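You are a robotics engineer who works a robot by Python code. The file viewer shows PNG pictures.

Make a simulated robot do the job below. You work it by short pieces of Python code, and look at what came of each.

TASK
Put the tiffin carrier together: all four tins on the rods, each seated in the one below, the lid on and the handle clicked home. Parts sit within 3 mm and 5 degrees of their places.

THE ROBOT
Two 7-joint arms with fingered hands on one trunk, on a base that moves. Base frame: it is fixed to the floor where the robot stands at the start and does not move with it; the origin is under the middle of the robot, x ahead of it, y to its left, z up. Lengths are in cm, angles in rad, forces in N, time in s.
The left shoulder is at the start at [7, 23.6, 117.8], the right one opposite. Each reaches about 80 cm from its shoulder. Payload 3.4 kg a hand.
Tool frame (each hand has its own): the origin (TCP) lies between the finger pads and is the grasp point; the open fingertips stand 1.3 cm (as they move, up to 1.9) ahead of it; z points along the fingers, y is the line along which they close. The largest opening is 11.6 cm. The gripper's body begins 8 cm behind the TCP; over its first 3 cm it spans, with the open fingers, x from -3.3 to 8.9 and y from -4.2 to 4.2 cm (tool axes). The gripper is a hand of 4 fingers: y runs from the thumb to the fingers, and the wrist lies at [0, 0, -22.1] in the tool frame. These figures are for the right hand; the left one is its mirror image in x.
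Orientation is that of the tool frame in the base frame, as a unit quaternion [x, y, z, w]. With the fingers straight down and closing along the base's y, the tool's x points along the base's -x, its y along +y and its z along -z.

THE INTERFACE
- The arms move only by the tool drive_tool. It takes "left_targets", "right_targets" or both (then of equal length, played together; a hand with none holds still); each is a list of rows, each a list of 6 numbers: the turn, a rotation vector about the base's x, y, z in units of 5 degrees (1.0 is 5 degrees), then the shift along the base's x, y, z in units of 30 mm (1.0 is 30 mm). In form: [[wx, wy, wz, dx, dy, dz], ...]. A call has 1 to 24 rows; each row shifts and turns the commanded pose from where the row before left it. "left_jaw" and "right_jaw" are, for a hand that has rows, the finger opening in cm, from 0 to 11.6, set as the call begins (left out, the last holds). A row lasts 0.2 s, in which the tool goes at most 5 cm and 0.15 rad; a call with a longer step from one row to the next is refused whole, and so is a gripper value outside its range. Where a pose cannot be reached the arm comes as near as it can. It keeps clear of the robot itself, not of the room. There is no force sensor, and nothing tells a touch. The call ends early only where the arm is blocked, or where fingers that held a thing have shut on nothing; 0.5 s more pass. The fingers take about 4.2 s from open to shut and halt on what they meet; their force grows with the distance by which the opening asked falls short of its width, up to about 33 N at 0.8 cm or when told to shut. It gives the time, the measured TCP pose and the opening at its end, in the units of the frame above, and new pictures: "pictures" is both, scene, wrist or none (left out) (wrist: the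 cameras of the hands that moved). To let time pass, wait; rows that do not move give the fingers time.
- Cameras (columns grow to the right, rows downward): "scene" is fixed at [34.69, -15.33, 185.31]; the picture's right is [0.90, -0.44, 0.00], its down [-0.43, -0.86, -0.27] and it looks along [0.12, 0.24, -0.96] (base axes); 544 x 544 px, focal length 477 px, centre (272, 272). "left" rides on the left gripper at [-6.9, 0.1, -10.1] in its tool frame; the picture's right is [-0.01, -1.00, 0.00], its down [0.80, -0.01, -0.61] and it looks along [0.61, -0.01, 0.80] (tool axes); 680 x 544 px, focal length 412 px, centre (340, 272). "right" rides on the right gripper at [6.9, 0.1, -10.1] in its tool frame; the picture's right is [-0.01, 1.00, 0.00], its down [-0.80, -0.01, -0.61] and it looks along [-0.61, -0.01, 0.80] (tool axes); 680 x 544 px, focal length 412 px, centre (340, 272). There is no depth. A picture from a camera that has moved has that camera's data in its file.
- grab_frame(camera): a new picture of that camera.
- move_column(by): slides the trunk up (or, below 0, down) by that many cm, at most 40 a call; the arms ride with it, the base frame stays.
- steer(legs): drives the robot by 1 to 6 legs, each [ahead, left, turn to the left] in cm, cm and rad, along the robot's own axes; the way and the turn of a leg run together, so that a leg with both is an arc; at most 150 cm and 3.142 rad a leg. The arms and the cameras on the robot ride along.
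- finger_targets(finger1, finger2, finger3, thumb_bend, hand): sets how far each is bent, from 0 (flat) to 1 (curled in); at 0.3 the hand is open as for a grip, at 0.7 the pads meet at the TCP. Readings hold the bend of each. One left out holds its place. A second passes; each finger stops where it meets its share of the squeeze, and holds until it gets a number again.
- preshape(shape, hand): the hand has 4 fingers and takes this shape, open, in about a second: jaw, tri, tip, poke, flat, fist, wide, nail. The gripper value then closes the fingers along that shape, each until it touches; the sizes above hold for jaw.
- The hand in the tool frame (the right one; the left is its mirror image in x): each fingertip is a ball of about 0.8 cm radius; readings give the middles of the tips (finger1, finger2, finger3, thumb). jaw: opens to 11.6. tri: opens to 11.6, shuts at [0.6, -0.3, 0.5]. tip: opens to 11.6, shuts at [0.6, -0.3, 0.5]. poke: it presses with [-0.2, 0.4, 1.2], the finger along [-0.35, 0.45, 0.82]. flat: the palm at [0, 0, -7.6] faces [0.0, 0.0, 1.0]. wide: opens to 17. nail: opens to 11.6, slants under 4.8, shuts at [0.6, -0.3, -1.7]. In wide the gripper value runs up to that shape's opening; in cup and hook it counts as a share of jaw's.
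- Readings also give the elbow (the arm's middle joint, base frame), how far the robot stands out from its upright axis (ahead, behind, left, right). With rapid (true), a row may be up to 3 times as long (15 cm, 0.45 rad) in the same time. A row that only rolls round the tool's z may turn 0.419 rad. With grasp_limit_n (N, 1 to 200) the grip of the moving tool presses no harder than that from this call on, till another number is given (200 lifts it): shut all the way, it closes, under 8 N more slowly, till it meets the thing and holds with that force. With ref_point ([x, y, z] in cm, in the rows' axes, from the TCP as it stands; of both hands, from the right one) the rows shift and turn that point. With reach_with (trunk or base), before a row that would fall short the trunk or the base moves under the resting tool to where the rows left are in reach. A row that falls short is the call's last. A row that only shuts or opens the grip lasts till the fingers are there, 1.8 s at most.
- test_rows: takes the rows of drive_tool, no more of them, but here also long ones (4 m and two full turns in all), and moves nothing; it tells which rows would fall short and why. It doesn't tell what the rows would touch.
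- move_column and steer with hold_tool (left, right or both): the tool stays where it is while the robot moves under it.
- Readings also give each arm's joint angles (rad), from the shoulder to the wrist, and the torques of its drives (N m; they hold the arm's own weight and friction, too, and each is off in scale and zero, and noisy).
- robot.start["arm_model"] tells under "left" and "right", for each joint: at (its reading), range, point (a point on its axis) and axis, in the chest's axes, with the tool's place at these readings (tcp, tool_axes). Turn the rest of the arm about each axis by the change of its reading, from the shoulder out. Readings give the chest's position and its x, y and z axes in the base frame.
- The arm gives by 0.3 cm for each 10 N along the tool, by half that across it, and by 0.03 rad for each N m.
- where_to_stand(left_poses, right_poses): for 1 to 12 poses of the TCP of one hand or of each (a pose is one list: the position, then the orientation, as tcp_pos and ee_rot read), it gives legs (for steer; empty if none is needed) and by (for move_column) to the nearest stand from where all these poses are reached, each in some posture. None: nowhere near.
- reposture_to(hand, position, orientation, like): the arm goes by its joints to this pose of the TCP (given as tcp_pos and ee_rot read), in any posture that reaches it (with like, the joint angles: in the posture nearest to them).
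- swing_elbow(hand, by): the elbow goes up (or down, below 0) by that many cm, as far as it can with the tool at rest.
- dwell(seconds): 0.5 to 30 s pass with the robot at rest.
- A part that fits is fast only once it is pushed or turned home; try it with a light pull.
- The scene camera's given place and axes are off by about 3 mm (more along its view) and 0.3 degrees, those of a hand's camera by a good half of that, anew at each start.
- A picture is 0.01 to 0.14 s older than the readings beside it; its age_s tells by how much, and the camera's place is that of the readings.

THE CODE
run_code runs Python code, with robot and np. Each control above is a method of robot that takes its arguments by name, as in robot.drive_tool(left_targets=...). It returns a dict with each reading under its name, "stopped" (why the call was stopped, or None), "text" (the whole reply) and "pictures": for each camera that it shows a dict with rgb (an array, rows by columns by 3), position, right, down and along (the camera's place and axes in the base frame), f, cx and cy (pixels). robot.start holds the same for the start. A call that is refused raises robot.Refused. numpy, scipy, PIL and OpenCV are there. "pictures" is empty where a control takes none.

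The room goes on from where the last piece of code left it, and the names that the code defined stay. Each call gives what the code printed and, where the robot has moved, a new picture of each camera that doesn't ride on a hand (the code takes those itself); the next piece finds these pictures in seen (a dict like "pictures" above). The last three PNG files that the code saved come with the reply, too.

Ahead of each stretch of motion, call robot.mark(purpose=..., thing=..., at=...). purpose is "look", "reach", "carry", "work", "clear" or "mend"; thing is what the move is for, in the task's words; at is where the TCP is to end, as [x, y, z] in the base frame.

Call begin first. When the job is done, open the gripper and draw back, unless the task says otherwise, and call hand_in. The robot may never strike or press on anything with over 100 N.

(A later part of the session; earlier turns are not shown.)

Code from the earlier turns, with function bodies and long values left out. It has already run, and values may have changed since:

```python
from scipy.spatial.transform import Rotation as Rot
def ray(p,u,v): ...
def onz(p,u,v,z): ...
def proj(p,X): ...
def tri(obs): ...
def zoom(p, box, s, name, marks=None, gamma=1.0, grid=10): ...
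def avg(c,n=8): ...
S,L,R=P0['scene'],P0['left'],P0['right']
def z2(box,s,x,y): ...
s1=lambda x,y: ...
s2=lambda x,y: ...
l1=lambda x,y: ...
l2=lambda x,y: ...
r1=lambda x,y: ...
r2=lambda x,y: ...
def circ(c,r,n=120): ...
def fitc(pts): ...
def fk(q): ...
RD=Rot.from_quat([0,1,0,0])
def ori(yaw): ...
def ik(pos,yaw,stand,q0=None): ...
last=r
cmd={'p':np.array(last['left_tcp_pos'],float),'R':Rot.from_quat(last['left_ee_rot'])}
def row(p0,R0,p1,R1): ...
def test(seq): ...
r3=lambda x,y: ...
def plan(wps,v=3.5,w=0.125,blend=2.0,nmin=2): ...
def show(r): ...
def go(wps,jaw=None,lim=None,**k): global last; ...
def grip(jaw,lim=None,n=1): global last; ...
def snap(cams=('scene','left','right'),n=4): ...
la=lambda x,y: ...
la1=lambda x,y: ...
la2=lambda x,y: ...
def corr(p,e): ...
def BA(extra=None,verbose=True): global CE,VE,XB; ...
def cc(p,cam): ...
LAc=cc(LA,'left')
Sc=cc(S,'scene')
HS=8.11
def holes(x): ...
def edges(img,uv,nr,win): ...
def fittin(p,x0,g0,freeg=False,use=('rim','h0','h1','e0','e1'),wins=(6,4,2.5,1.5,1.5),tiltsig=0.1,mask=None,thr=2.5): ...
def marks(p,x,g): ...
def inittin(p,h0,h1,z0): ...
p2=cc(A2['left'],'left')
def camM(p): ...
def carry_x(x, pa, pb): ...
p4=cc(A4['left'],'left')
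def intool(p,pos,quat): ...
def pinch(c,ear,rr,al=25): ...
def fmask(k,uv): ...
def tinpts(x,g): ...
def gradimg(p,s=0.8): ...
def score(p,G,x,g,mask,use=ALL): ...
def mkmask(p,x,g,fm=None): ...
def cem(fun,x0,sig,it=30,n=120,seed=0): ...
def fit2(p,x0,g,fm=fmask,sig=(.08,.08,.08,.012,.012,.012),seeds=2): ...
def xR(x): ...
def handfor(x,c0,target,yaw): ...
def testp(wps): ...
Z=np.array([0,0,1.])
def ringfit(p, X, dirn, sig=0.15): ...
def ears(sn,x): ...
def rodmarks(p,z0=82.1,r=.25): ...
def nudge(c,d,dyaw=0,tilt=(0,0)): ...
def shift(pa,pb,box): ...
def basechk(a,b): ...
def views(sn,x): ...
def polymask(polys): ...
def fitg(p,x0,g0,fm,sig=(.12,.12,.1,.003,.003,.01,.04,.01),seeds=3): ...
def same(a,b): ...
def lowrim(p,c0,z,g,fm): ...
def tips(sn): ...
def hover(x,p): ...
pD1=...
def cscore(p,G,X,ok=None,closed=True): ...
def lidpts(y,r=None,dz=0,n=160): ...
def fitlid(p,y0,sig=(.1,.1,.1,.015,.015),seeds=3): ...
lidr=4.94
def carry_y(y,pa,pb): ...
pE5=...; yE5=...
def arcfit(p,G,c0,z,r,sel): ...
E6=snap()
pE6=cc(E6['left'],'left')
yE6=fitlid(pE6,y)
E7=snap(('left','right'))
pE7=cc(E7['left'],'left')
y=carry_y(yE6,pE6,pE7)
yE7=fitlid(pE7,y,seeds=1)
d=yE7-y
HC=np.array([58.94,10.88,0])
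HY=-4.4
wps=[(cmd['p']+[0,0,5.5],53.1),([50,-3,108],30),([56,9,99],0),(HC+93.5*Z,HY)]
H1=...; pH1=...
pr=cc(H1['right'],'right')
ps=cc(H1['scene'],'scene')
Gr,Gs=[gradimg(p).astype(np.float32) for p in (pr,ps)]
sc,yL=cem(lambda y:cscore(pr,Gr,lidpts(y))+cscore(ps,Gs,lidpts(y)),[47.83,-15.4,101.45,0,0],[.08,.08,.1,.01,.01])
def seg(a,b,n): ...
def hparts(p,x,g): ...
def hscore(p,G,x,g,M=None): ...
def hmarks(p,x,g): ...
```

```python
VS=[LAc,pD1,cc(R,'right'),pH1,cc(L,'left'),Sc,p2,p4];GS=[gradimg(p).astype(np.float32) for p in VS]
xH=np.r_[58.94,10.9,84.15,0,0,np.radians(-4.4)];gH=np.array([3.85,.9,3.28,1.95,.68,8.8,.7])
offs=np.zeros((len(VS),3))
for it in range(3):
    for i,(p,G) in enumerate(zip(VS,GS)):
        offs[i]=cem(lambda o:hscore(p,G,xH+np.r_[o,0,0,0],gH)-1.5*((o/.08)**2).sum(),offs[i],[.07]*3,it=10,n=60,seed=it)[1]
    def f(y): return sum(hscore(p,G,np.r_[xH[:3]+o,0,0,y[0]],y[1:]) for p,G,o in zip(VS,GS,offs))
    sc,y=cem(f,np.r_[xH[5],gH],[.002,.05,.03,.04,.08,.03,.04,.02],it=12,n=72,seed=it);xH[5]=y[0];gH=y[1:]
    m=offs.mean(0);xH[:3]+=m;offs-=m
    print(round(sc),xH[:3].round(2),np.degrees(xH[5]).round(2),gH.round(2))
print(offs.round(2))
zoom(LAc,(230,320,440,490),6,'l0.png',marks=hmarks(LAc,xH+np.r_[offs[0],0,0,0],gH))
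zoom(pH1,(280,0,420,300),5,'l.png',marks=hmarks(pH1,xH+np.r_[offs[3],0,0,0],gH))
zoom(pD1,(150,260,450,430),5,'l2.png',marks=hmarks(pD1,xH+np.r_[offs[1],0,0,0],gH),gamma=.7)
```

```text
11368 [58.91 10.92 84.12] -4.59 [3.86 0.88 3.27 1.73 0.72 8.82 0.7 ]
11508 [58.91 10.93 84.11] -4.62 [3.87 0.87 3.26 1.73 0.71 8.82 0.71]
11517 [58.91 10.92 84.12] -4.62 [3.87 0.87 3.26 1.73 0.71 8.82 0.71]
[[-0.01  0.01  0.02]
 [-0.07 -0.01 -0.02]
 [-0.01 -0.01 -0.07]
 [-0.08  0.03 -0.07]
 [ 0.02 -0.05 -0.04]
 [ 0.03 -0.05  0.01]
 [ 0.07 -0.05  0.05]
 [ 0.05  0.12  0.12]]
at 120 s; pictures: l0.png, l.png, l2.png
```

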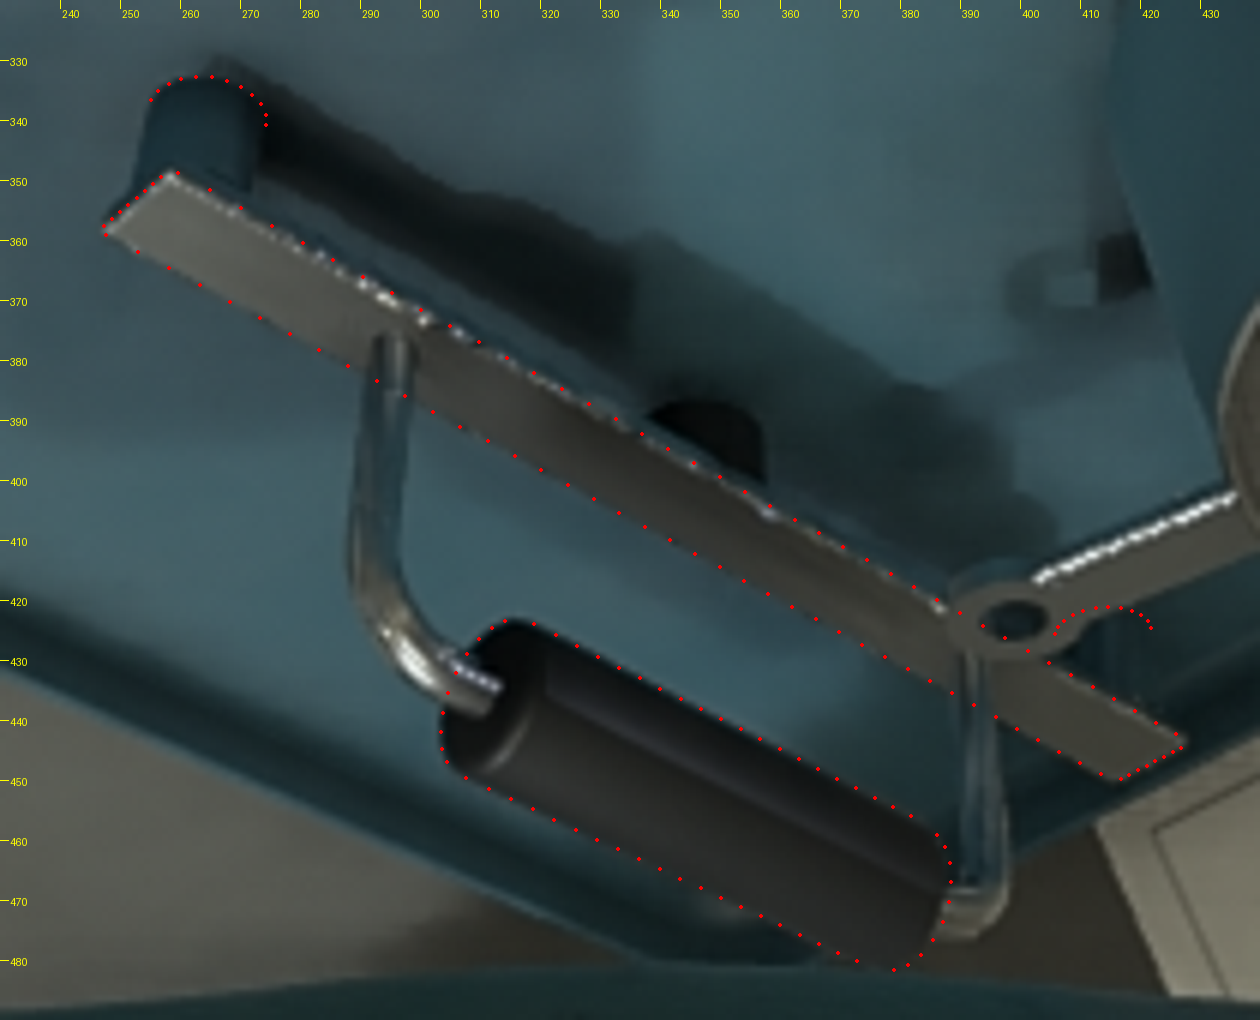

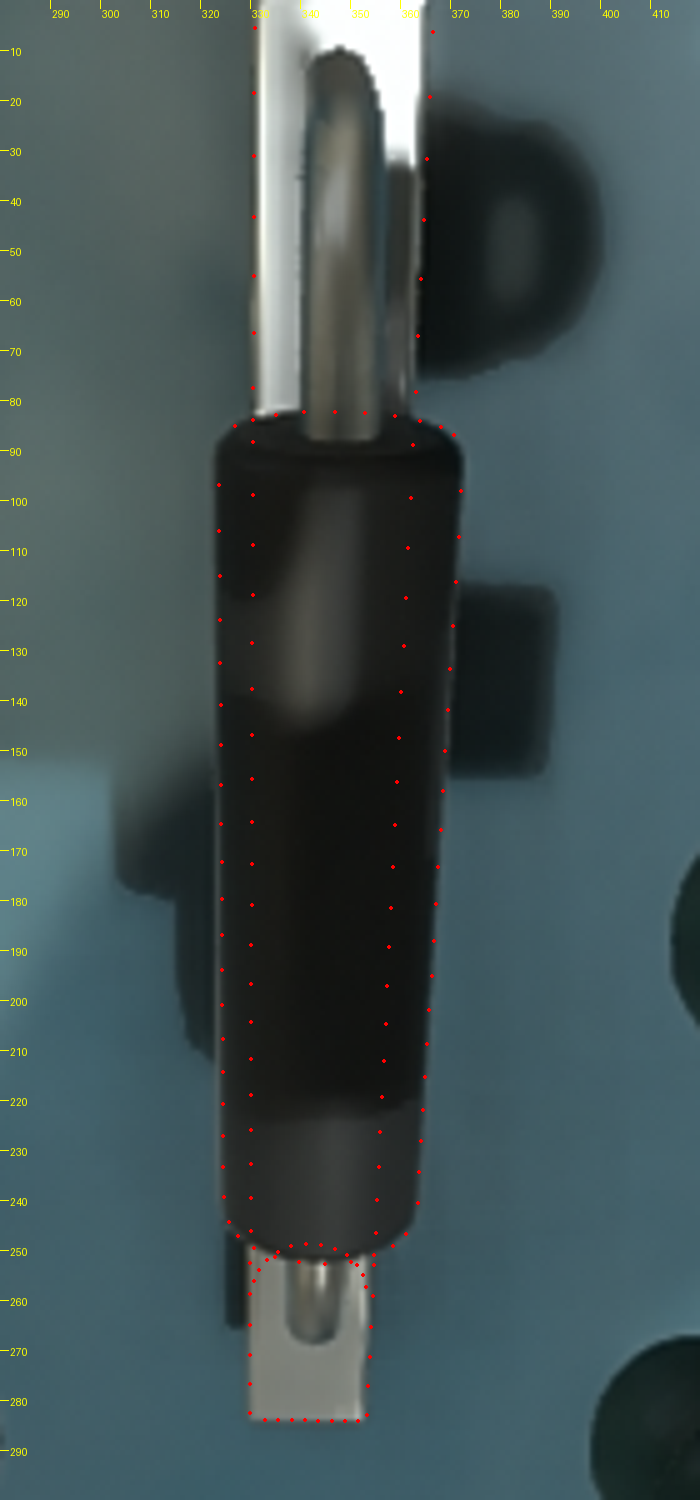

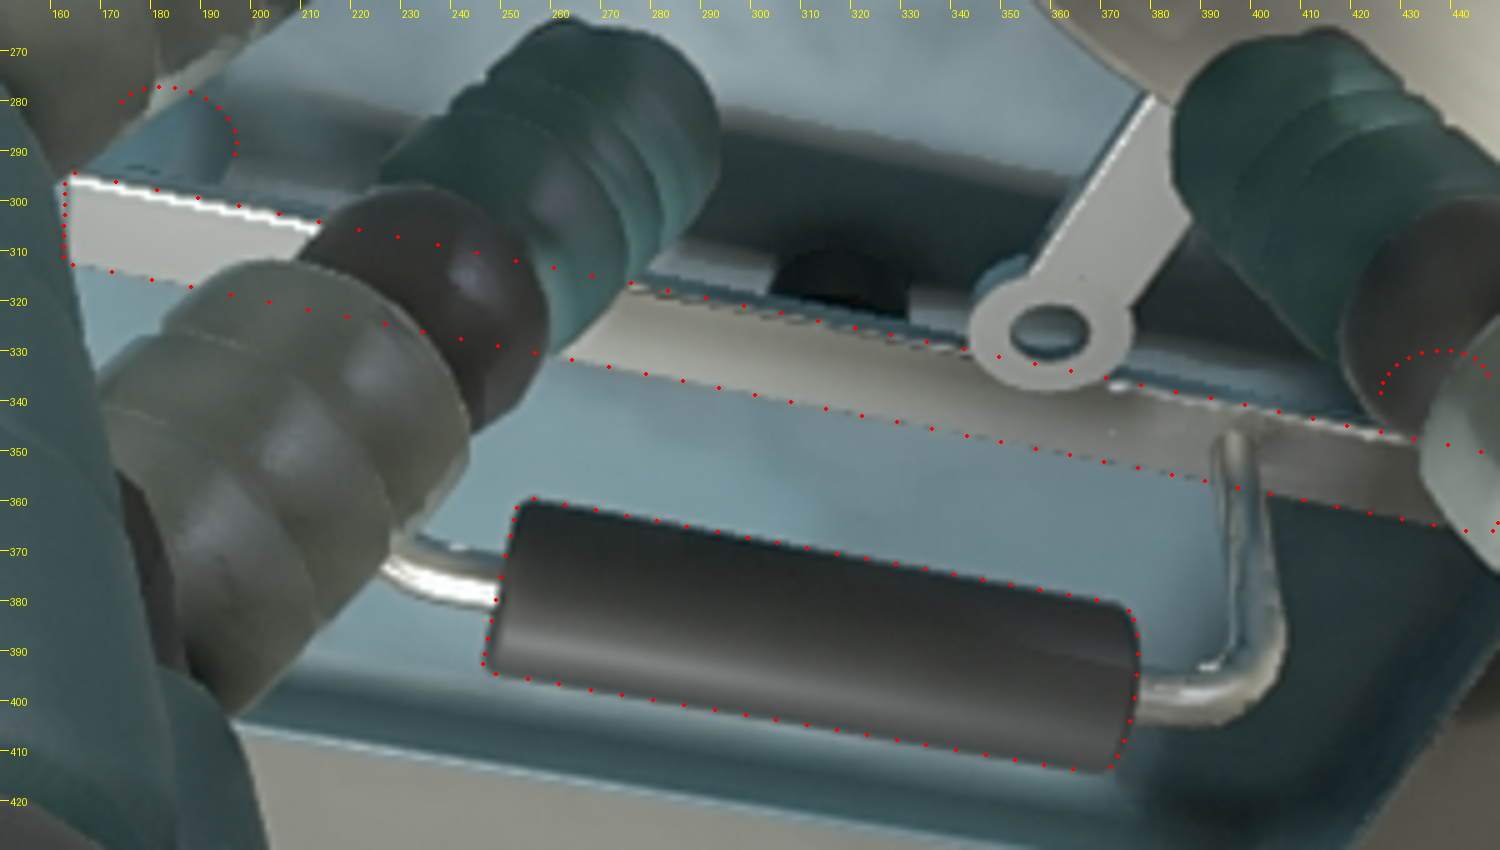

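```python
gH[6]=.7
def hmask(p,x,g,closed=False):
    M={};P_=hparts(p,x,g)
    for k in ('longp','longm'):
        uv=proj(p,P_[k]);M[k]=(uv[:,1]>4)&(uv[:,1]<proj(p,P_['capp'])[:,1].min()-2)
    for k in ('barp','barm'):
        uv=proj(p,P_[k]);M[k]=((uv[:,1]<152)|((uv[:,1]>222)&(uv[:,1]<262))) if closed else np.ones(len(uv),bool)
    M['capp']=np.ones(20,bool);M['capm']=np.ones(20,bool)
    return M
def hfit(p,x0,closed,sig=(.1,.1,.1,.015,.015,.01),seeds=3):
    G=gradimg(p).astype(np.float32);M=hmask(p,x0,gH,closed);sig=np.array(sig)
    rs=[cem(lambda x:hscore(p,G,x,gH,M)-.5*(((x-x0)/sig)**2).sum(),x0,sig,seed=s) for s in range(seeds)]
    for sc,x in rs: print('  H sc %.1f'%sc,x[:3].round(2),np.degrees(x[3:]).round(2))
    return max(rs,key=lambda a:a[0])[1]
HY=-4.62
robot.mark(purpose='reach',thing='handle',at=[58.9,10.9,88.4])
go([([58.9,10.75,88.55],HY-.2)],jaw=3.2,v=2)
H2=snap(('left',));pH2=cc(H2['left'],'left');xH2=hfit(pH2,xH,False,sig=(.08,.08,.08,.002,.002,.003))
Ra=Rot.from_quat(last['left_ee_rot'])
off=Ra.inv().apply(xH2[:3]+gH[0]*Z-H2['left']['position'])+[-6.9,.1,-10.1];print('bar in tool',off.round(2))
zoom(pH2,(200,0,480,400),3,'l0.png',marks=hmarks(pH2,xH2,gH),grid=50)
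if abs(off[1])<.25 and abs(off[2]-.42)<.2:
    grip(0,lim=200,n=2)
    H3=snap(('left',));pH3=cc(H3['left'],'left');xH3=hfit(pH3,xH2,True)
    zoom(pH3,(200,0,480,400),3,'l.png',marks=hmarks(pH3,xH3,gH),grid=50)
```

```text
t 121.9 stopped None tcp [58.84, 10.86, 88.45] rpy [-4.81  0.11  0.12] | cmd [58.9  10.75 88.55] [-4.82  0.   -0.  ]
  w 3.15 tips [[-1.86, 2.38, 0.5], [1.92, 2.27, 0.47], [1.83, -2.36, 0.53], [-1.93, -2.41, 0.51]] 
  q [1.311, 0.838, -1.669, 1.484, -1.724, 1.271, -0.696] tq [11.83, -0.16, 5.78, 1.13, -0.04, 0.04, 0.05] elbow [39.91, 32.66, 120.06] chest [2.83, -0.31, 125.7]
  H sc 807.7 [58.78 10.98 84.09] [-0.1  -0.1  -4.57]
  H sc 807.7 [58.78 10.98 84.09] [-0.08 -0.1  -4.58]
  H sc 807.7 [58.78 10.98 84.09] [-0.09 -0.11 -4.58]
bar in tool [0.03 0.09 0.5 ]
t 123.5 stopped None tcp [58.85, 10.88, 88.43] rpy [-4.81  0.11  0.12] | cmd [58.9  10.75 88.55] [-4.82  0.   -0.  ]
  w 1.37 tips [[-1.89, 1.43, 0.4], [1.82, 1.36, 0.35], [1.89, -1.33, 0.4], [-1.88, -1.17, 0.32]] 
  q [1.311, 0.838, -1.669, 1.484, -1.724, 1.271, -0.698] tq [11.82, -0.26, 5.81, 1.16, 0.09, -0.11, 0.03] elbow [39.91, 32.66, 120.06] chest [2.84, -0.29, 125.7]
  H sc 507.1 [58.64 11.   83.98] [-0.82  1.21 -4.38]
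  H sc 507.1 [58.64 11.   83.98] [-0.84  1.27 -4.37]
  H sc 507.1 [58.64 11.   83.98] [-0.85  1.21 -4.36]
at 124 s; pictures: scene, l0.png, l.png
```

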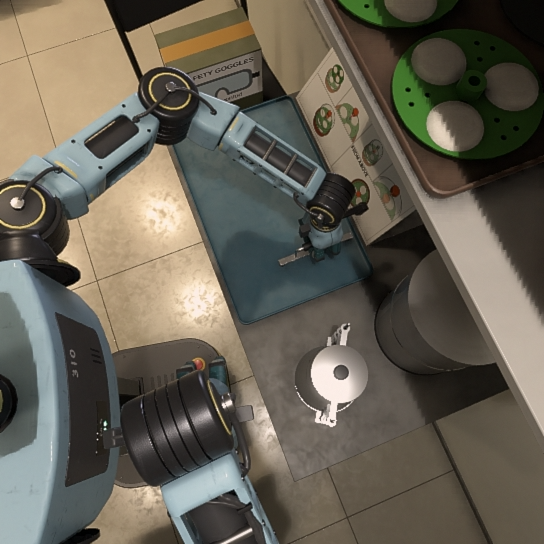

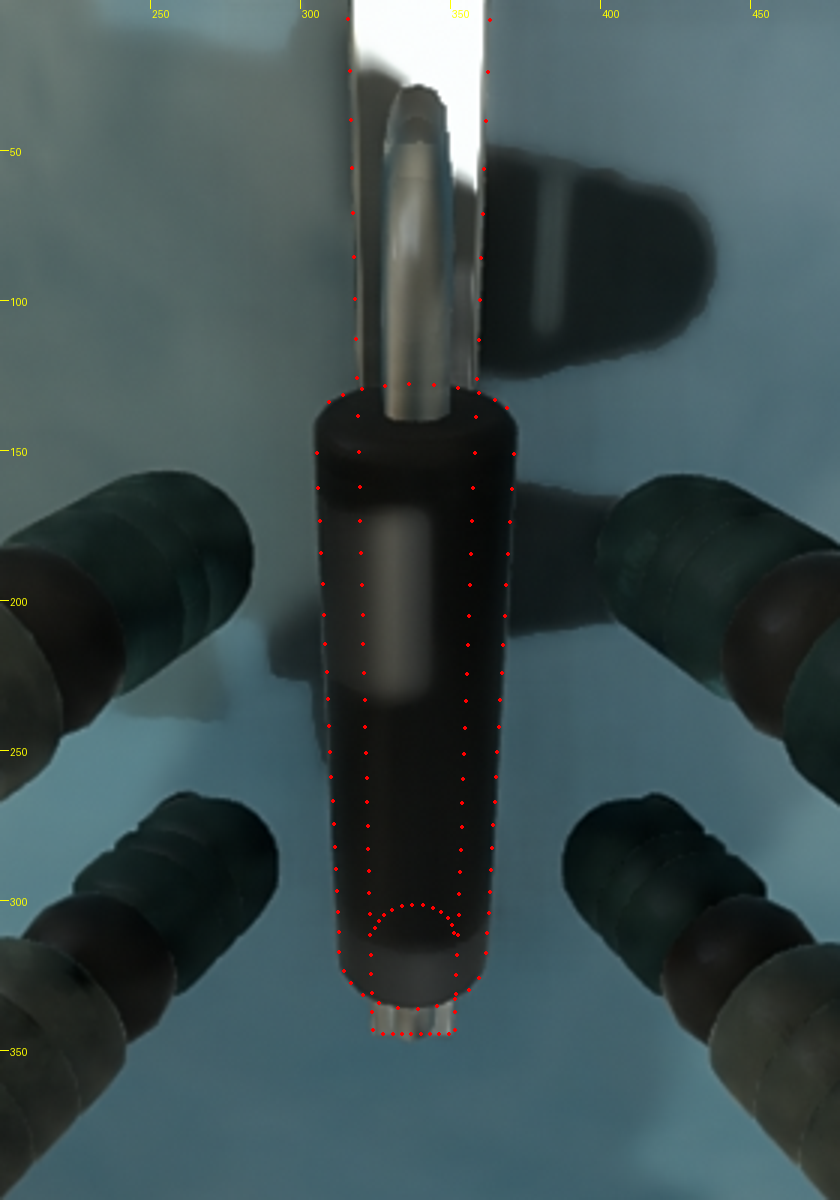

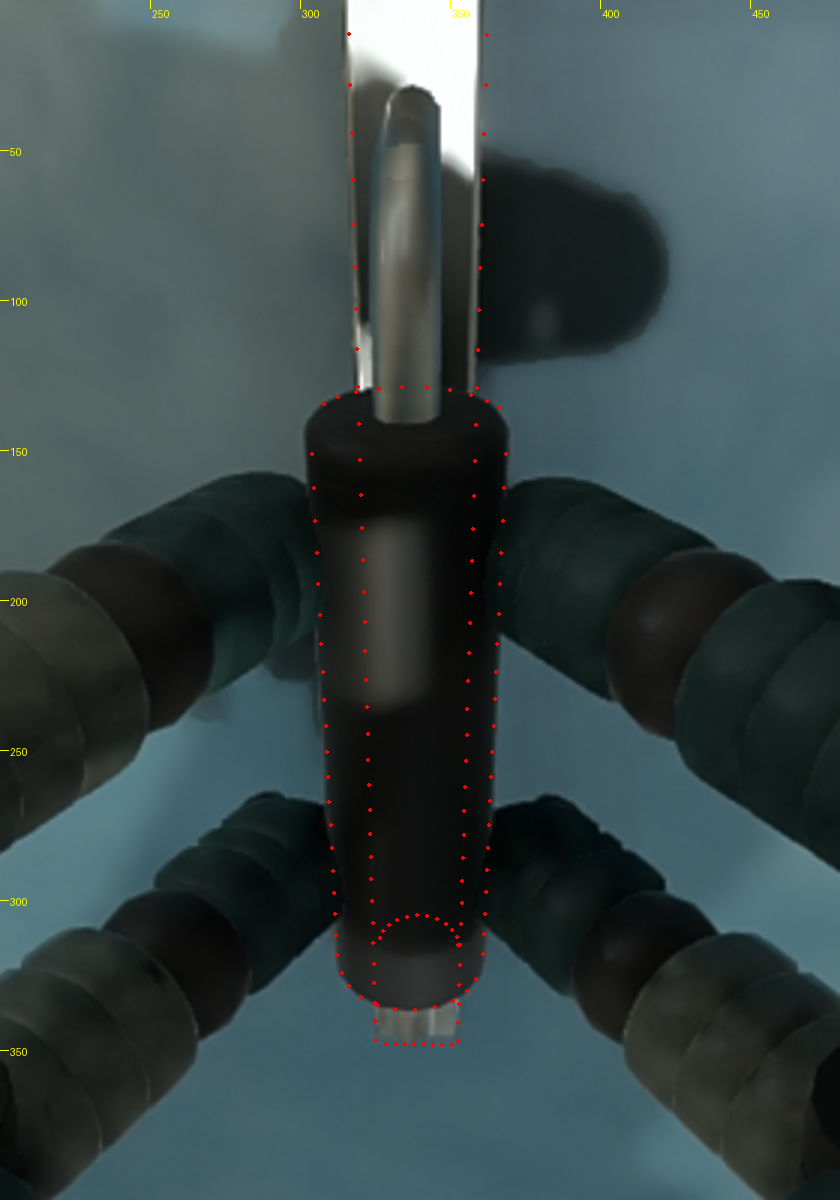

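```python
_hm=hmask
def hmask(p,x,g,closed=False):
    M=_hm(p,x,g,closed);a=np.zeros(16,bool);a[:3]=a[-3:]=True;M['endm']=a
    for k in ('longp','longm'): M[k][:3]=True
    return M
xH2=hfit(pH2,xH2,False,sig=(.05,.05,.05,.002,.002,.003),seeds=1)
xH3=hfit(pH3,carry_x(xH2,pH2,pH3),True,sig=(.03,.06,.03,.012,.003,.005))
robot.mark(purpose='carry',thing='handle',at=[47.9,-15.4,109.2])
go([(cmd['p']+[0,0,2],cmd['R']),(cmd['p']+[-1,0,4],cmd['R'])],v=2,blend=.7)
H4=snap(('left',));pH4=cc(H4['left'],'left');x=carry_x(xH3,pH3,pH4);xH4=hfit(pH4,x,True,sig=(.03,.08,.05,.015,.004,.005));d=xH4-x;print(d[:3].round(2),np.degrees(d[3:]).round(2))
zoom(pH4,(200,0,480,400),3,'l0.png',marks=hmarks(pH4,xH4,gH),grid=50)
assert not last['stopped'] and np.abs(d[:3]).max()<.25 and np.abs(d[3:]).max()<.05
HT=np.array([47.91,-15.39,106.95])
ph,Rh=handfor(xH4,H4['cmd'],HT+[0,0,.05],53.1);print(ph,(Rh*RD.inv()).as_euler('zyx',degrees=True))
wps=[([52,9,101],15),([49,2,112],38),(ph+[0,3,1.3],Rh),(ph,Rh)]
if testp(wps+[(ph-4*Z,Rh)]):
    go(wps,blend=1.2,v=2.6)
    H5=snap();pH5=cc(H5['left'],'left');x=carry_x(xH4,pH4,pH5);xH5=hfit(pH5,x,True,sig=(.05,.05,.05,.008,.008,.005))
    pr=cc(H5['right'],'right');ps=cc(H5['scene'],'scene')
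    zoom(pH5,(0,0,680,544),2,'l0.png',grid=50)
    zoom(pr,(280,240,480,380),8,'r.png',marks=hmarks(pr,xH5,gH))
    zoom(ps,(300,310,400,440),9,'s.png',marks=hmarks(ps,xH5,gH))
```

```text
H sc 864.5 [58.78 10.98 84.09] [-0.08 -0.13 -4.6 ]
  H sc 533.7 [58.76 11.01 84.07] [-0.77  0.01 -4.21]
  H sc 533.8 [58.76 11.01 84.07] [-0.73  0.03 -4.18]
  H sc 533.7 [58.76 11.   84.07] [-0.8  -0.   -4.21]
t 124.9 stopped None tcp [58.01, 10.85, 92.46] rpy [-4.81  0.11  0.  ] | cmd [57.9  10.75 92.55] [-4.82  0.   -0.  ]
  w 1.38 tips [[-1.89, 1.43, 0.4], [1.82, 1.36, 0.35], [1.89, -1.33, 0.4], [-1.87, -1.19, 0.26]] 
  q [1.372, 0.899, -1.639, 1.6, -1.705, 1.351, -0.653] tq [12.03, 0.58, 6.2, 1.44, 0.06, 0.05, 0.02] elbow [38.97, 34.06, 121.54] chest [2.83, -0.3, 125.7]
  H sc 514.6 [57.77 10.93 88.06] [-0.78 -0.09 -3.94]
  H sc 514.6 [57.77 10.93 88.06] [-0.78 -0.09 -3.94]
  H sc 514.6 [57.77 10.93 88.06] [-0.78 -0.09 -3.95]
[-0.01  0.01 -0.02] [ 0.11 -0.14  0.1 ]
[ 48.18768247 -15.40982417 111.48470242] [52.2222619   0.69909674  0.34986308]
every row is in reach
t 129.6 stopped None tcp [48.05, -15.14, 111.44] rpy [51.95  0.76  0.52] | cmd [ 48.19 -15.41 111.48] [52.22  0.7   0.35]
  w 1.36 tips [[-1.89, 1.43, 0.4], [1.82, 1.36, 0.35], [1.89, -1.33, 0.4], [-1.88, -1.18, 0.36]] 
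  q [1.717, 0.159, -1.51, 1.342, -1.438, 1.695, 0.812] tq [13.08, 0.18, 5.94, 0.03, 0.01, 0.09, -0.04] elbow [42.7, 14.18, 130.04] chest [2.85, -0.38, 125.76]
  H sc 519.7 [ 48.07 -15.18 107.14] [-0.69 -0.55 52.77]
  H sc 519.7 [ 48.07 -15.19 107.14] [-0.69 -0.54 52.76]
  H sc 519.7 [ 48.07 -15.18 107.14] [-0.7  -0.56 52.77]
at 130 s; pictures: scene, l0.png, r.png, s.png
```

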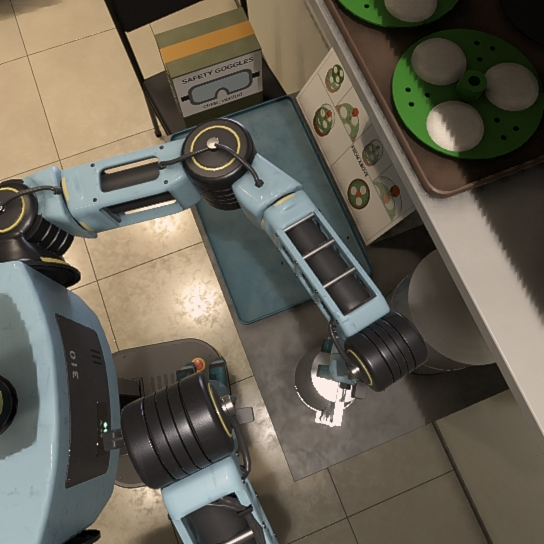

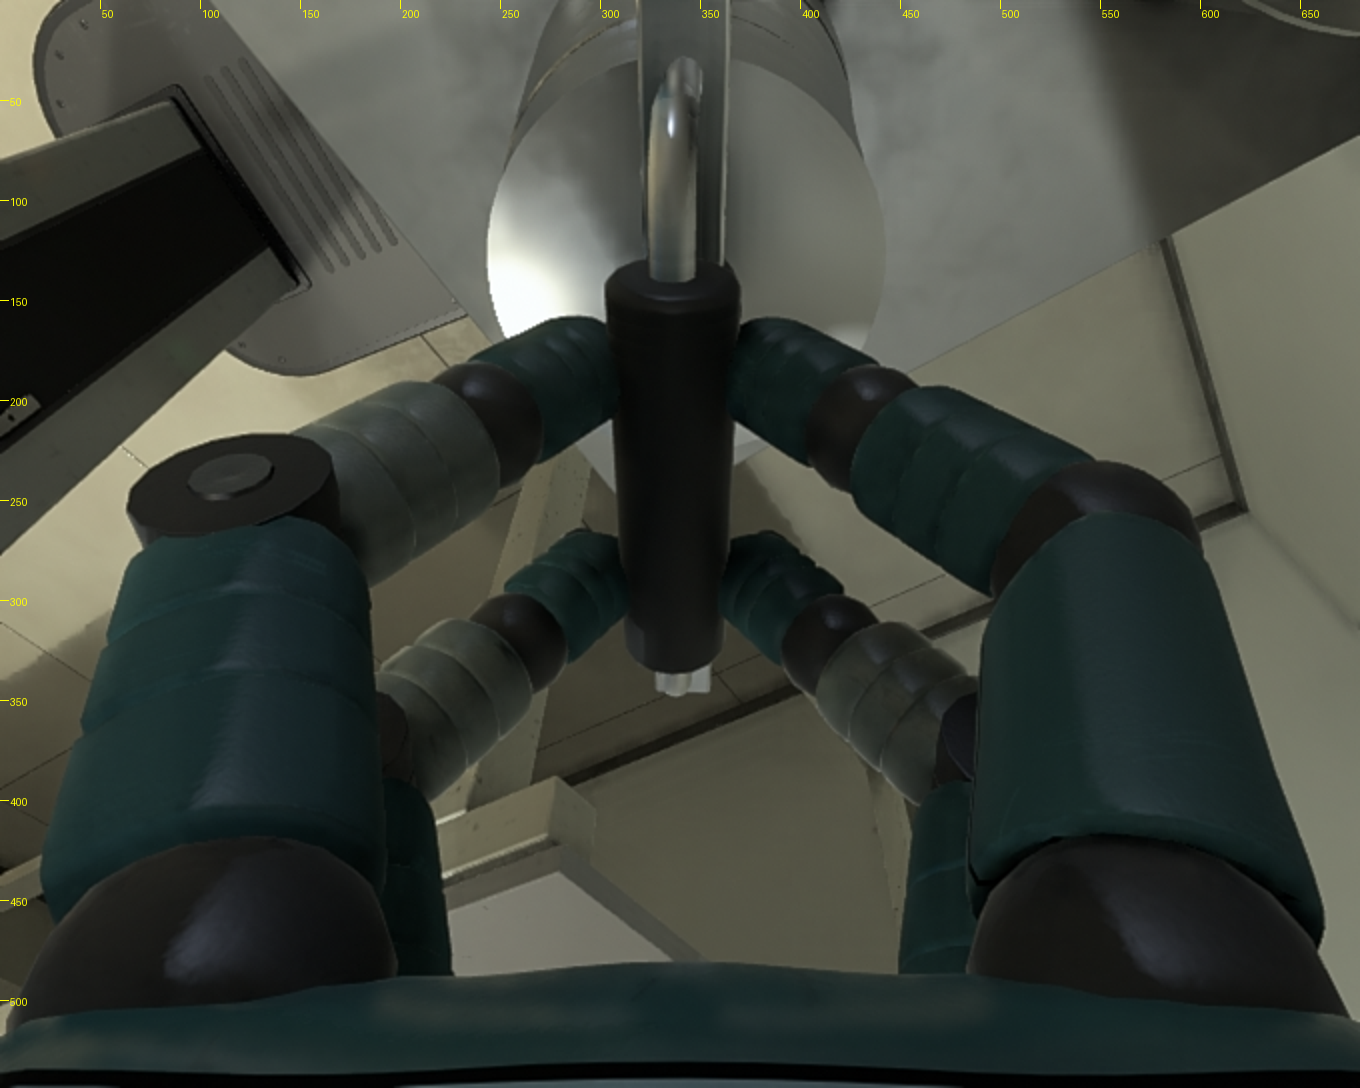

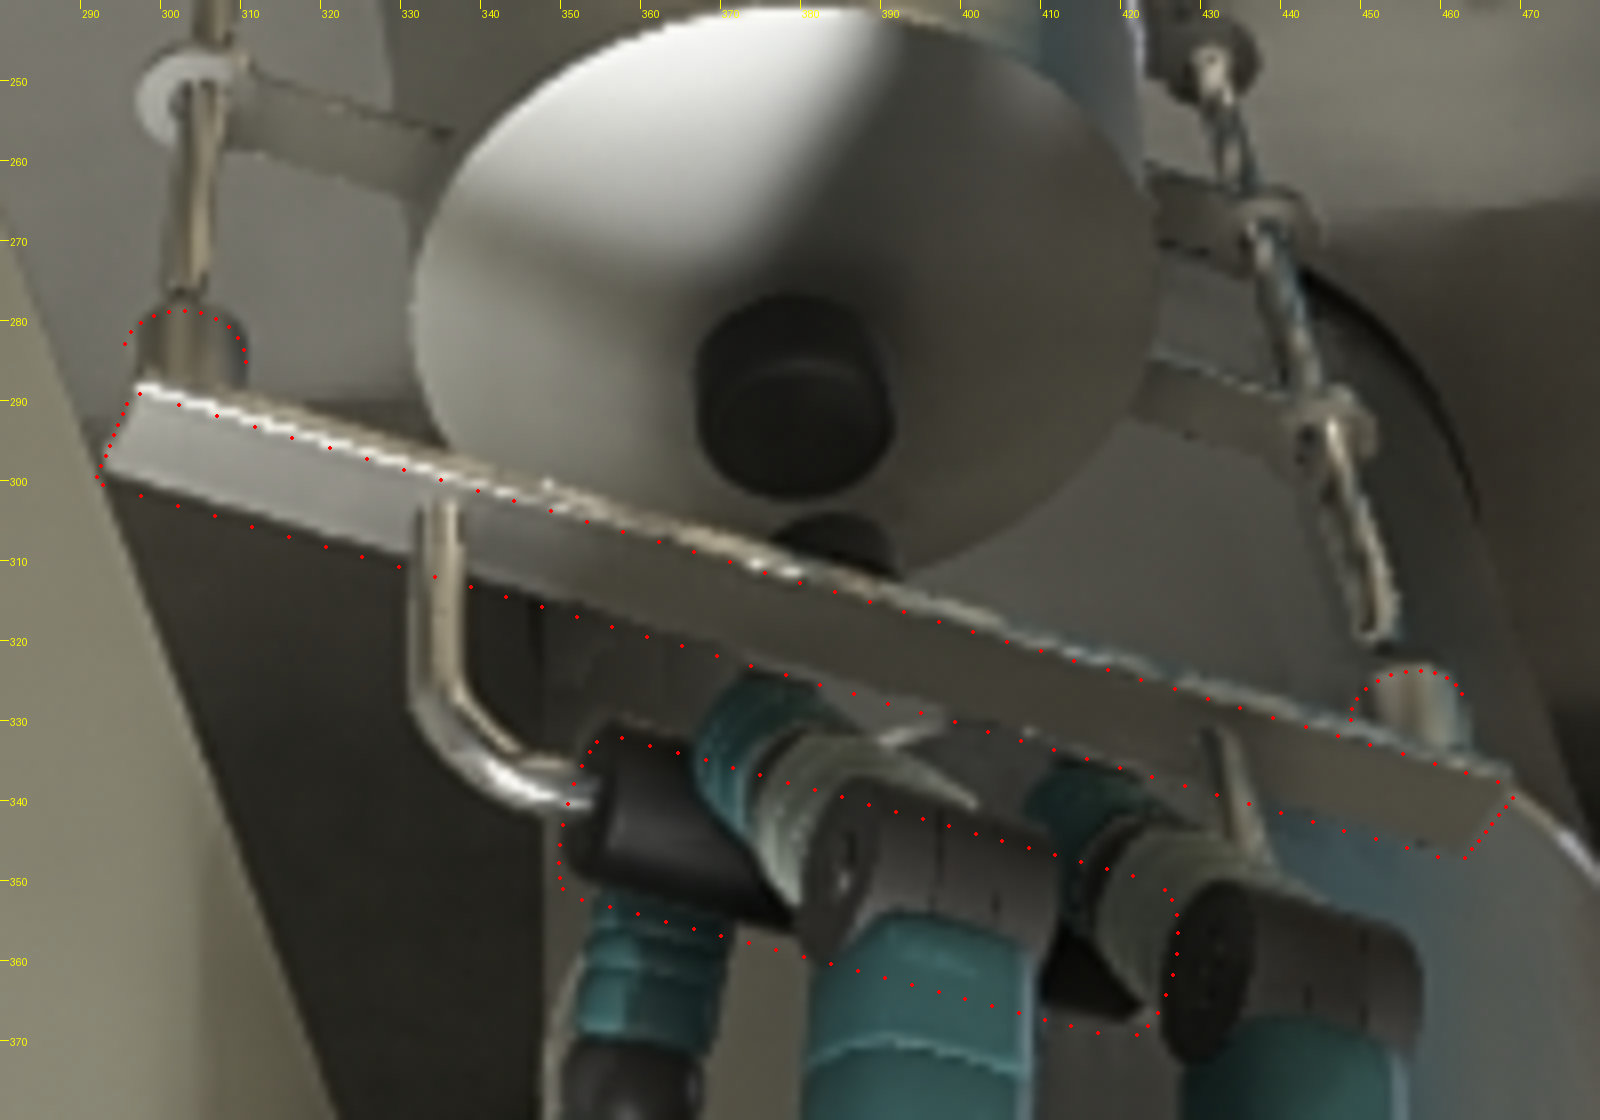

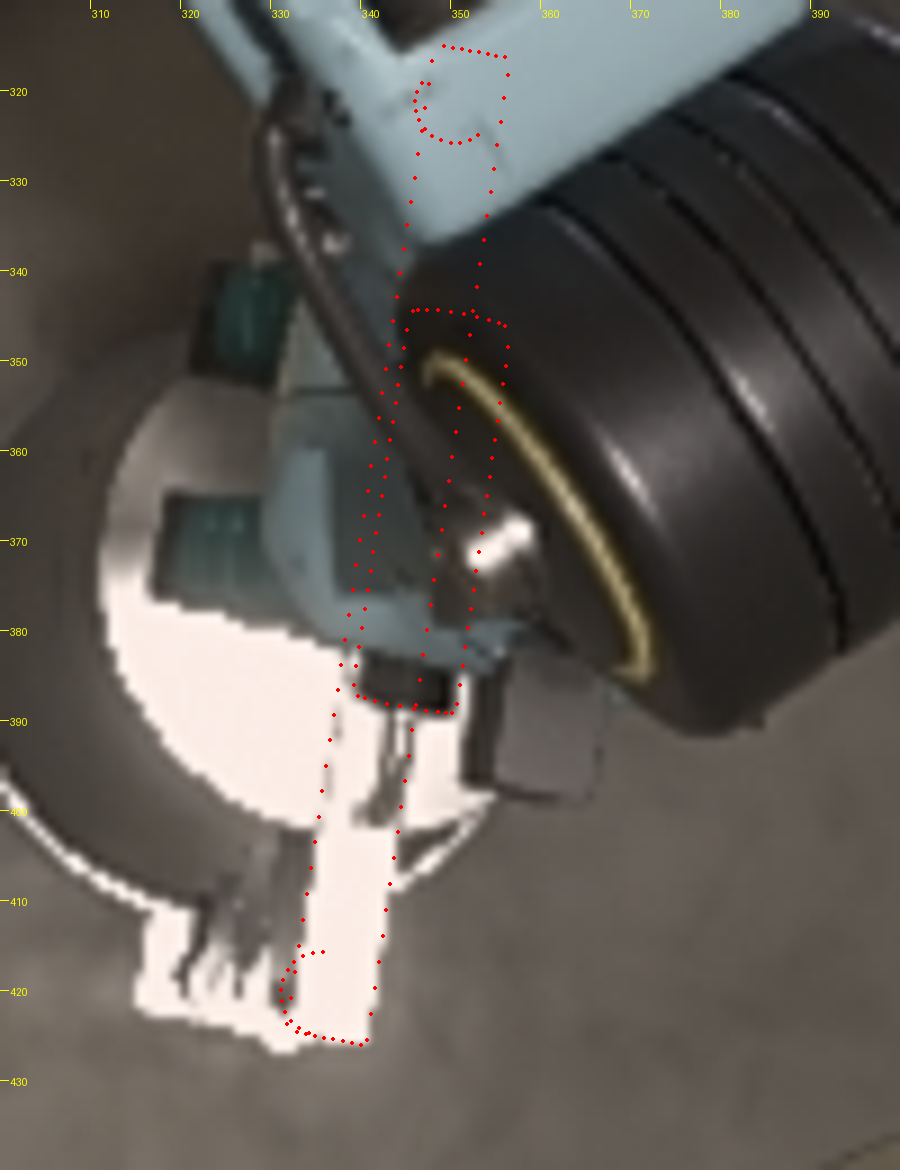

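```python
rodL=np.array([52.77,-8.93,104.57]);rodR=np.array([43.05,-21.87,104.57])
ps1=cc(H1['scene'],'scene');G=gradimg(ps1).astype(np.float32)
for z in (101.3,101.45): print(z,arcfit(ps1,G,[47.85,-15.42],z,lidr,lambda uv:uv[:,1]>0)[0])
LID=np.array([47.87,-15.43,101.42,0,0])
def rodsil(p):
    out=[]
    for rd in (rodL,rodR):
        d=rd-p['position'];n=np.array([-d[1],d[0],0]);n/=np.linalg.norm(n)
        for s_ in (-1,1): out.append(seg(np.r_[rd[:2],97.3]+s_*.3*n,np.r_[rd[:2],102.4]+s_*.3*n,30))
    return out
def moved(p,o): q=dict(p);q['position']=p['position']+o;return q
def joint(sn,x0,seeds=2,left=True):
    pl,pr,ps=[cc(sn[c],c) for c in ('left','right','scene')];Gl,Gr,Gs=[gradimg(p).astype(np.float32) for p in (pl,pr,ps)]
    LP=lidpts(LID);okl=(lambda uv:(uv[:,1]<165)&(uv[:,1]>4)&(abs(uv[:,0]-341)>30))(proj(pl,LP))
    hp=hparts(pr,x0,gH);ln=proj(pr,hp['longp']);uv=proj(pr,LP);okr=uv[:,1]<np.interp(uv[:,0],ln[:,0],ln[:,1])-6
    RS=rodsil(pr)
    oR=cem(lambda o:cscore(moved(pr,o),Gr,LP,okr)+sum(cscore(moved(pr,o),Gr,s_) for s_ in RS)-3*((o/.1)**2).sum(),np.zeros(3),[.08]*3,it=15)[1];pr=moved(pr,oR)
    oL=np.zeros(3)
    if left: oL=cem(lambda o:cscore(moved(pl,o),Gl,LP,okl)-3*((o/.1)**2).sum(),np.zeros(3),[.1]*3,it=15)[1];pl=moved(pl,oL)
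    print('oR',oR.round(2),'oL',oL.round(2));x0=x0+np.r_[oL,0,0,0]
    Ml=hmask(pl,x0,gH,True) if left else {}
    Mr={k:np.ones(len(hp[k]),bool) for k in ('longp','longm','endp','endm','sockp','sockm','capm')}
    hs=hparts(ps,x0,gH);Ms={k:proj(ps,hs[k])[:,1]>403 for k in ('longp','longm','endm')};Ms['capm']=np.ones(20,bool)
    if not left: Mr=Ms=None
    sig=np.array([.06,.06,.08,.01,.01,.006])
    rs=[cem(lambda x:(hscore(pl,Gl,x,gH,Ml) if left else 0)+hscore(pr,Gr,x,gH,Mr)+hscore(ps,Gs,x,gH,Ms)-.5*(((x-x0)/sig)**2).sum(),x0,sig,seed=s,it=22,n=96) for s in range(seeds)]
    for sc,x in rs:
        m=xR(x).apply([[HS,0,-gH[3]],[-HS,0,-gH[3]]])+x[:3]
        print(' sc %.1f'%sc,x[:3].round(2),np.degrees(x[3:]).round(2),'mouth-rod L',(m[0]-rodL).round(2),'R',(m[1]-rodR).round(2))
    x=max(rs,key=lambda a:a[0])[1]
    return x,pl,pr,ps
xJ,pl,pr,ps=joint(H5,xH5,seeds=3)
zoom(pr,(280,240,480,380),8,'r.png',marks=np.r_[hmarks(pr,xJ,gH),proj(pr,np.array([rodL,rodR]))])
zoom(pl,(230,0,450,360),4,'l0.png',marks=np.r_[hmarks(pl,xJ,gH),proj(pl,lidpts(LID))[::2]],grid=50)
```

```text
101.3 (1260, [47.9, -15.47])
101.45 (1258, [47.87, -15.46])
oR [-0.01 -0.13  0.11] oL [-0.11 -0.06  0.03]
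 sc 2148.4 [ 48.04 -15.26 107.2 ] [-1.11 -1.38 52.38] mouth-rod L [0.26 0.06 0.9 ] R [0.08 0.16 0.91]
 sc 2148.4 [ 48.03 -15.25 107.2 ] [-1.03 -1.33 52.39] mouth-rod L [0.25 0.07 0.91] R [0.07 0.16 0.91]
 sc 2148.3 [ 48.04 -15.25 107.2 ] [-1.07 -1.38 52.38] mouth-rod L [0.26 0.07 0.91] R [0.08 0.16 0.91]
at 130 s; pictures: r.png, l0.png
```

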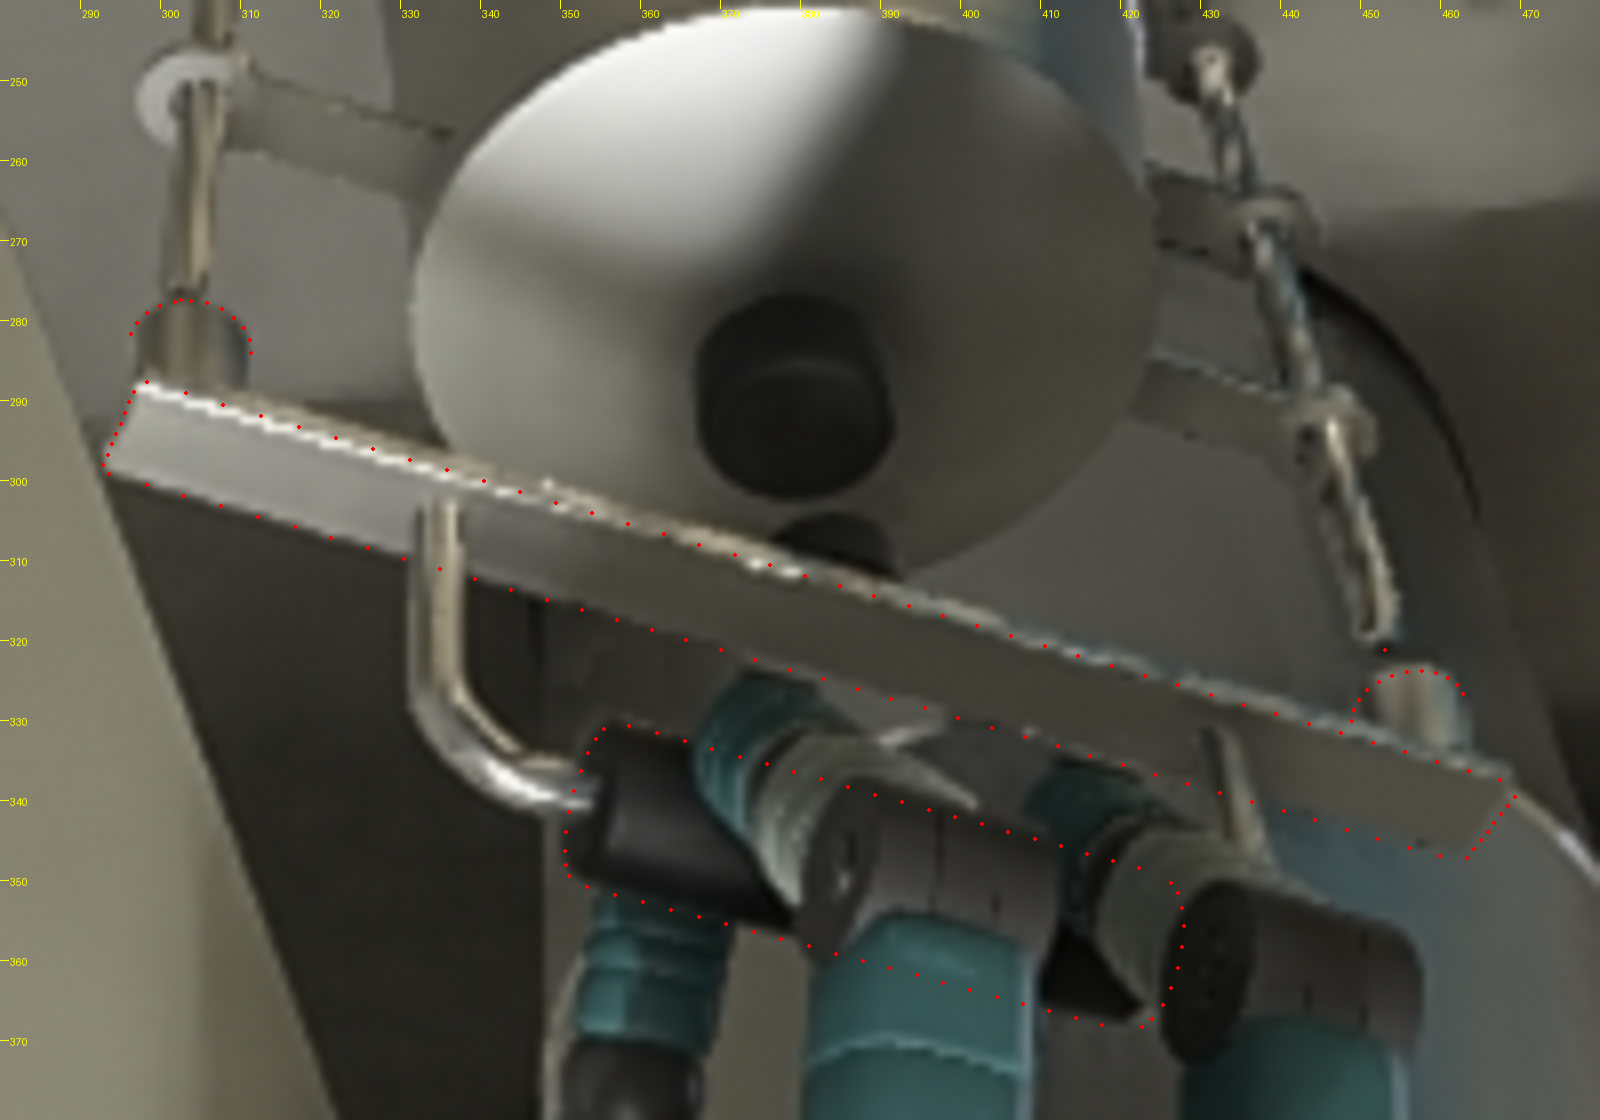

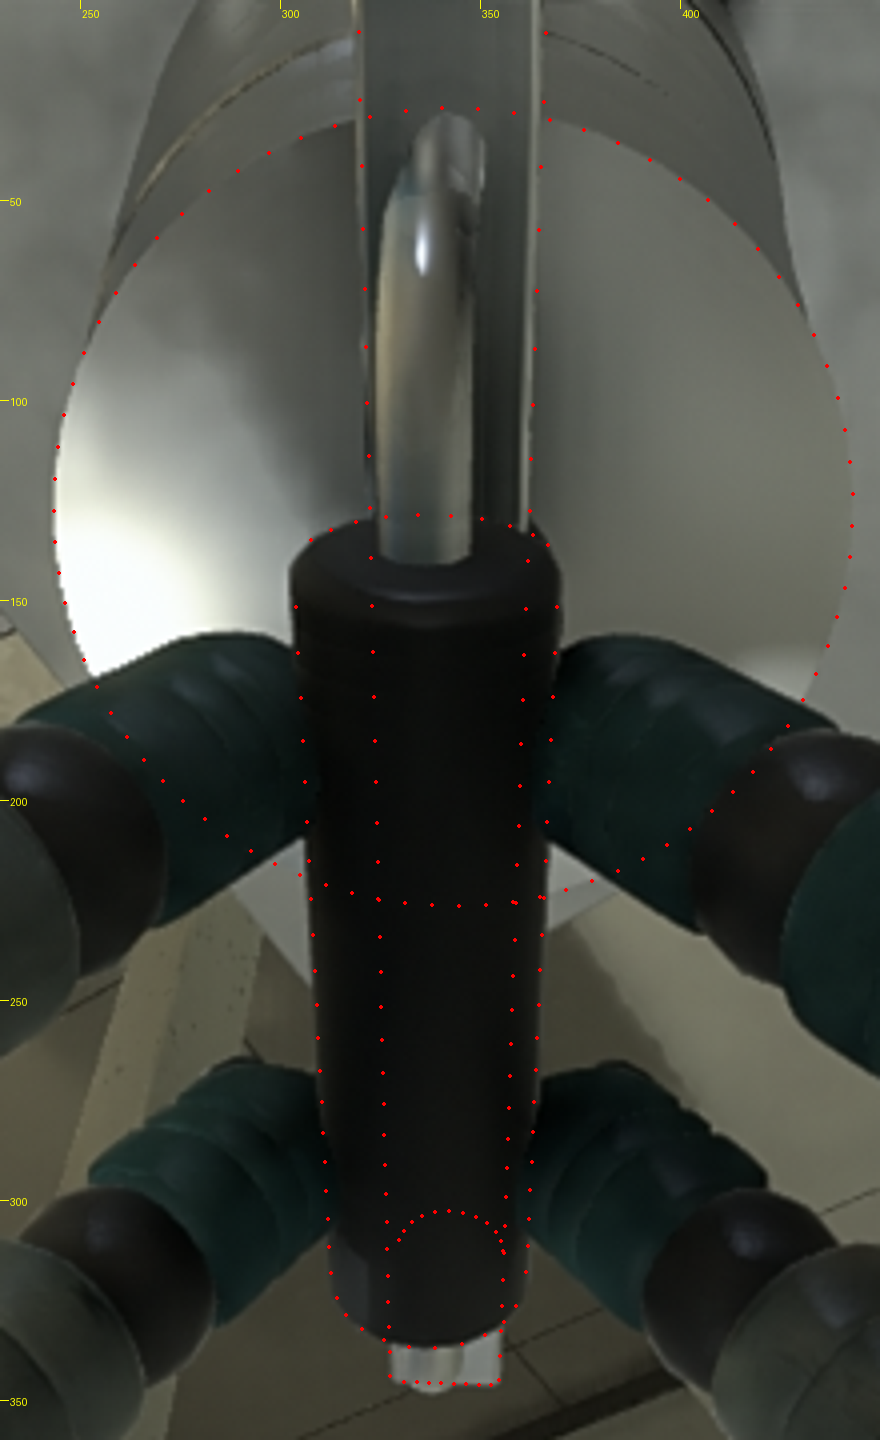

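```python
LID[:2]=[47.88,-15.45]
go([nudge(xJ[:3]-1.73*Z,[-.15,-.11,-.5],.55,np.radians([.85,1.0]))],nmin=3)
H6=snap();pH6=cc(H6['left'],'left');x=carry_x(xH5,pH5,pH6);xH6=hfit(pH6,x,True,sig=(.05,.05,.05,.008,.008,.005),seeds=1)
xJ,pl,pr,ps=joint(H6,xH6,seeds=2)
zoom(pr,(280,240,480,380),8,'r.png',marks=np.r_[hmarks(pr,xJ,gH),proj(pr,np.array([rodL,rodR]))])
zoom(pl,(230,0,450,360),4,'l0.png',marks=np.r_[hmarks(pl,xJ,gH),proj(pl,lidpts(LID))[::2]],grid=50)
```

```text
t 130.6 stopped None tcp [48.1, -15.54, 110.95] rpy [52.86  1.84  1.13] | cmd [ 48.14 -15.61 110.98] [52.76  1.71  1.19]
  w 1.37 tips [[-1.89, 1.43, 0.4], [1.82, 1.36, 0.35], [1.89, -1.33, 0.4], [-1.88, -1.18, 0.36]] 
  q [1.707, 0.138, -1.515, 1.307, -1.431, 1.698, 0.813] tq [12.81, -0.53, 5.87, 0.09, -0.03, -0.03, -0.01] elbow [42.01, 13.73, 129.44] chest [2.86, -0.4, 125.76]
  H sc 509.8 [ 47.97 -15.54 106.45] [-0.23  0.48 53.77]
oR [ 0.02 -0.14  0.07] oL [-0.15  0.03  0.11]
 sc 2084.2 [ 47.89 -15.51 106.59] [-0.47 -0.16 53.28] mouth-rod L [-0.02 -0.09  0.26] R [-0.   -0.15  0.34]
 sc 2084.4 [ 47.89 -15.51 106.59] [-0.47 -0.19 53.28] mouth-rod L [-0.02 -0.09  0.26] R [ 0.   -0.15  0.34]
at 131 s; pictures: scene, r.png, l0.png
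```

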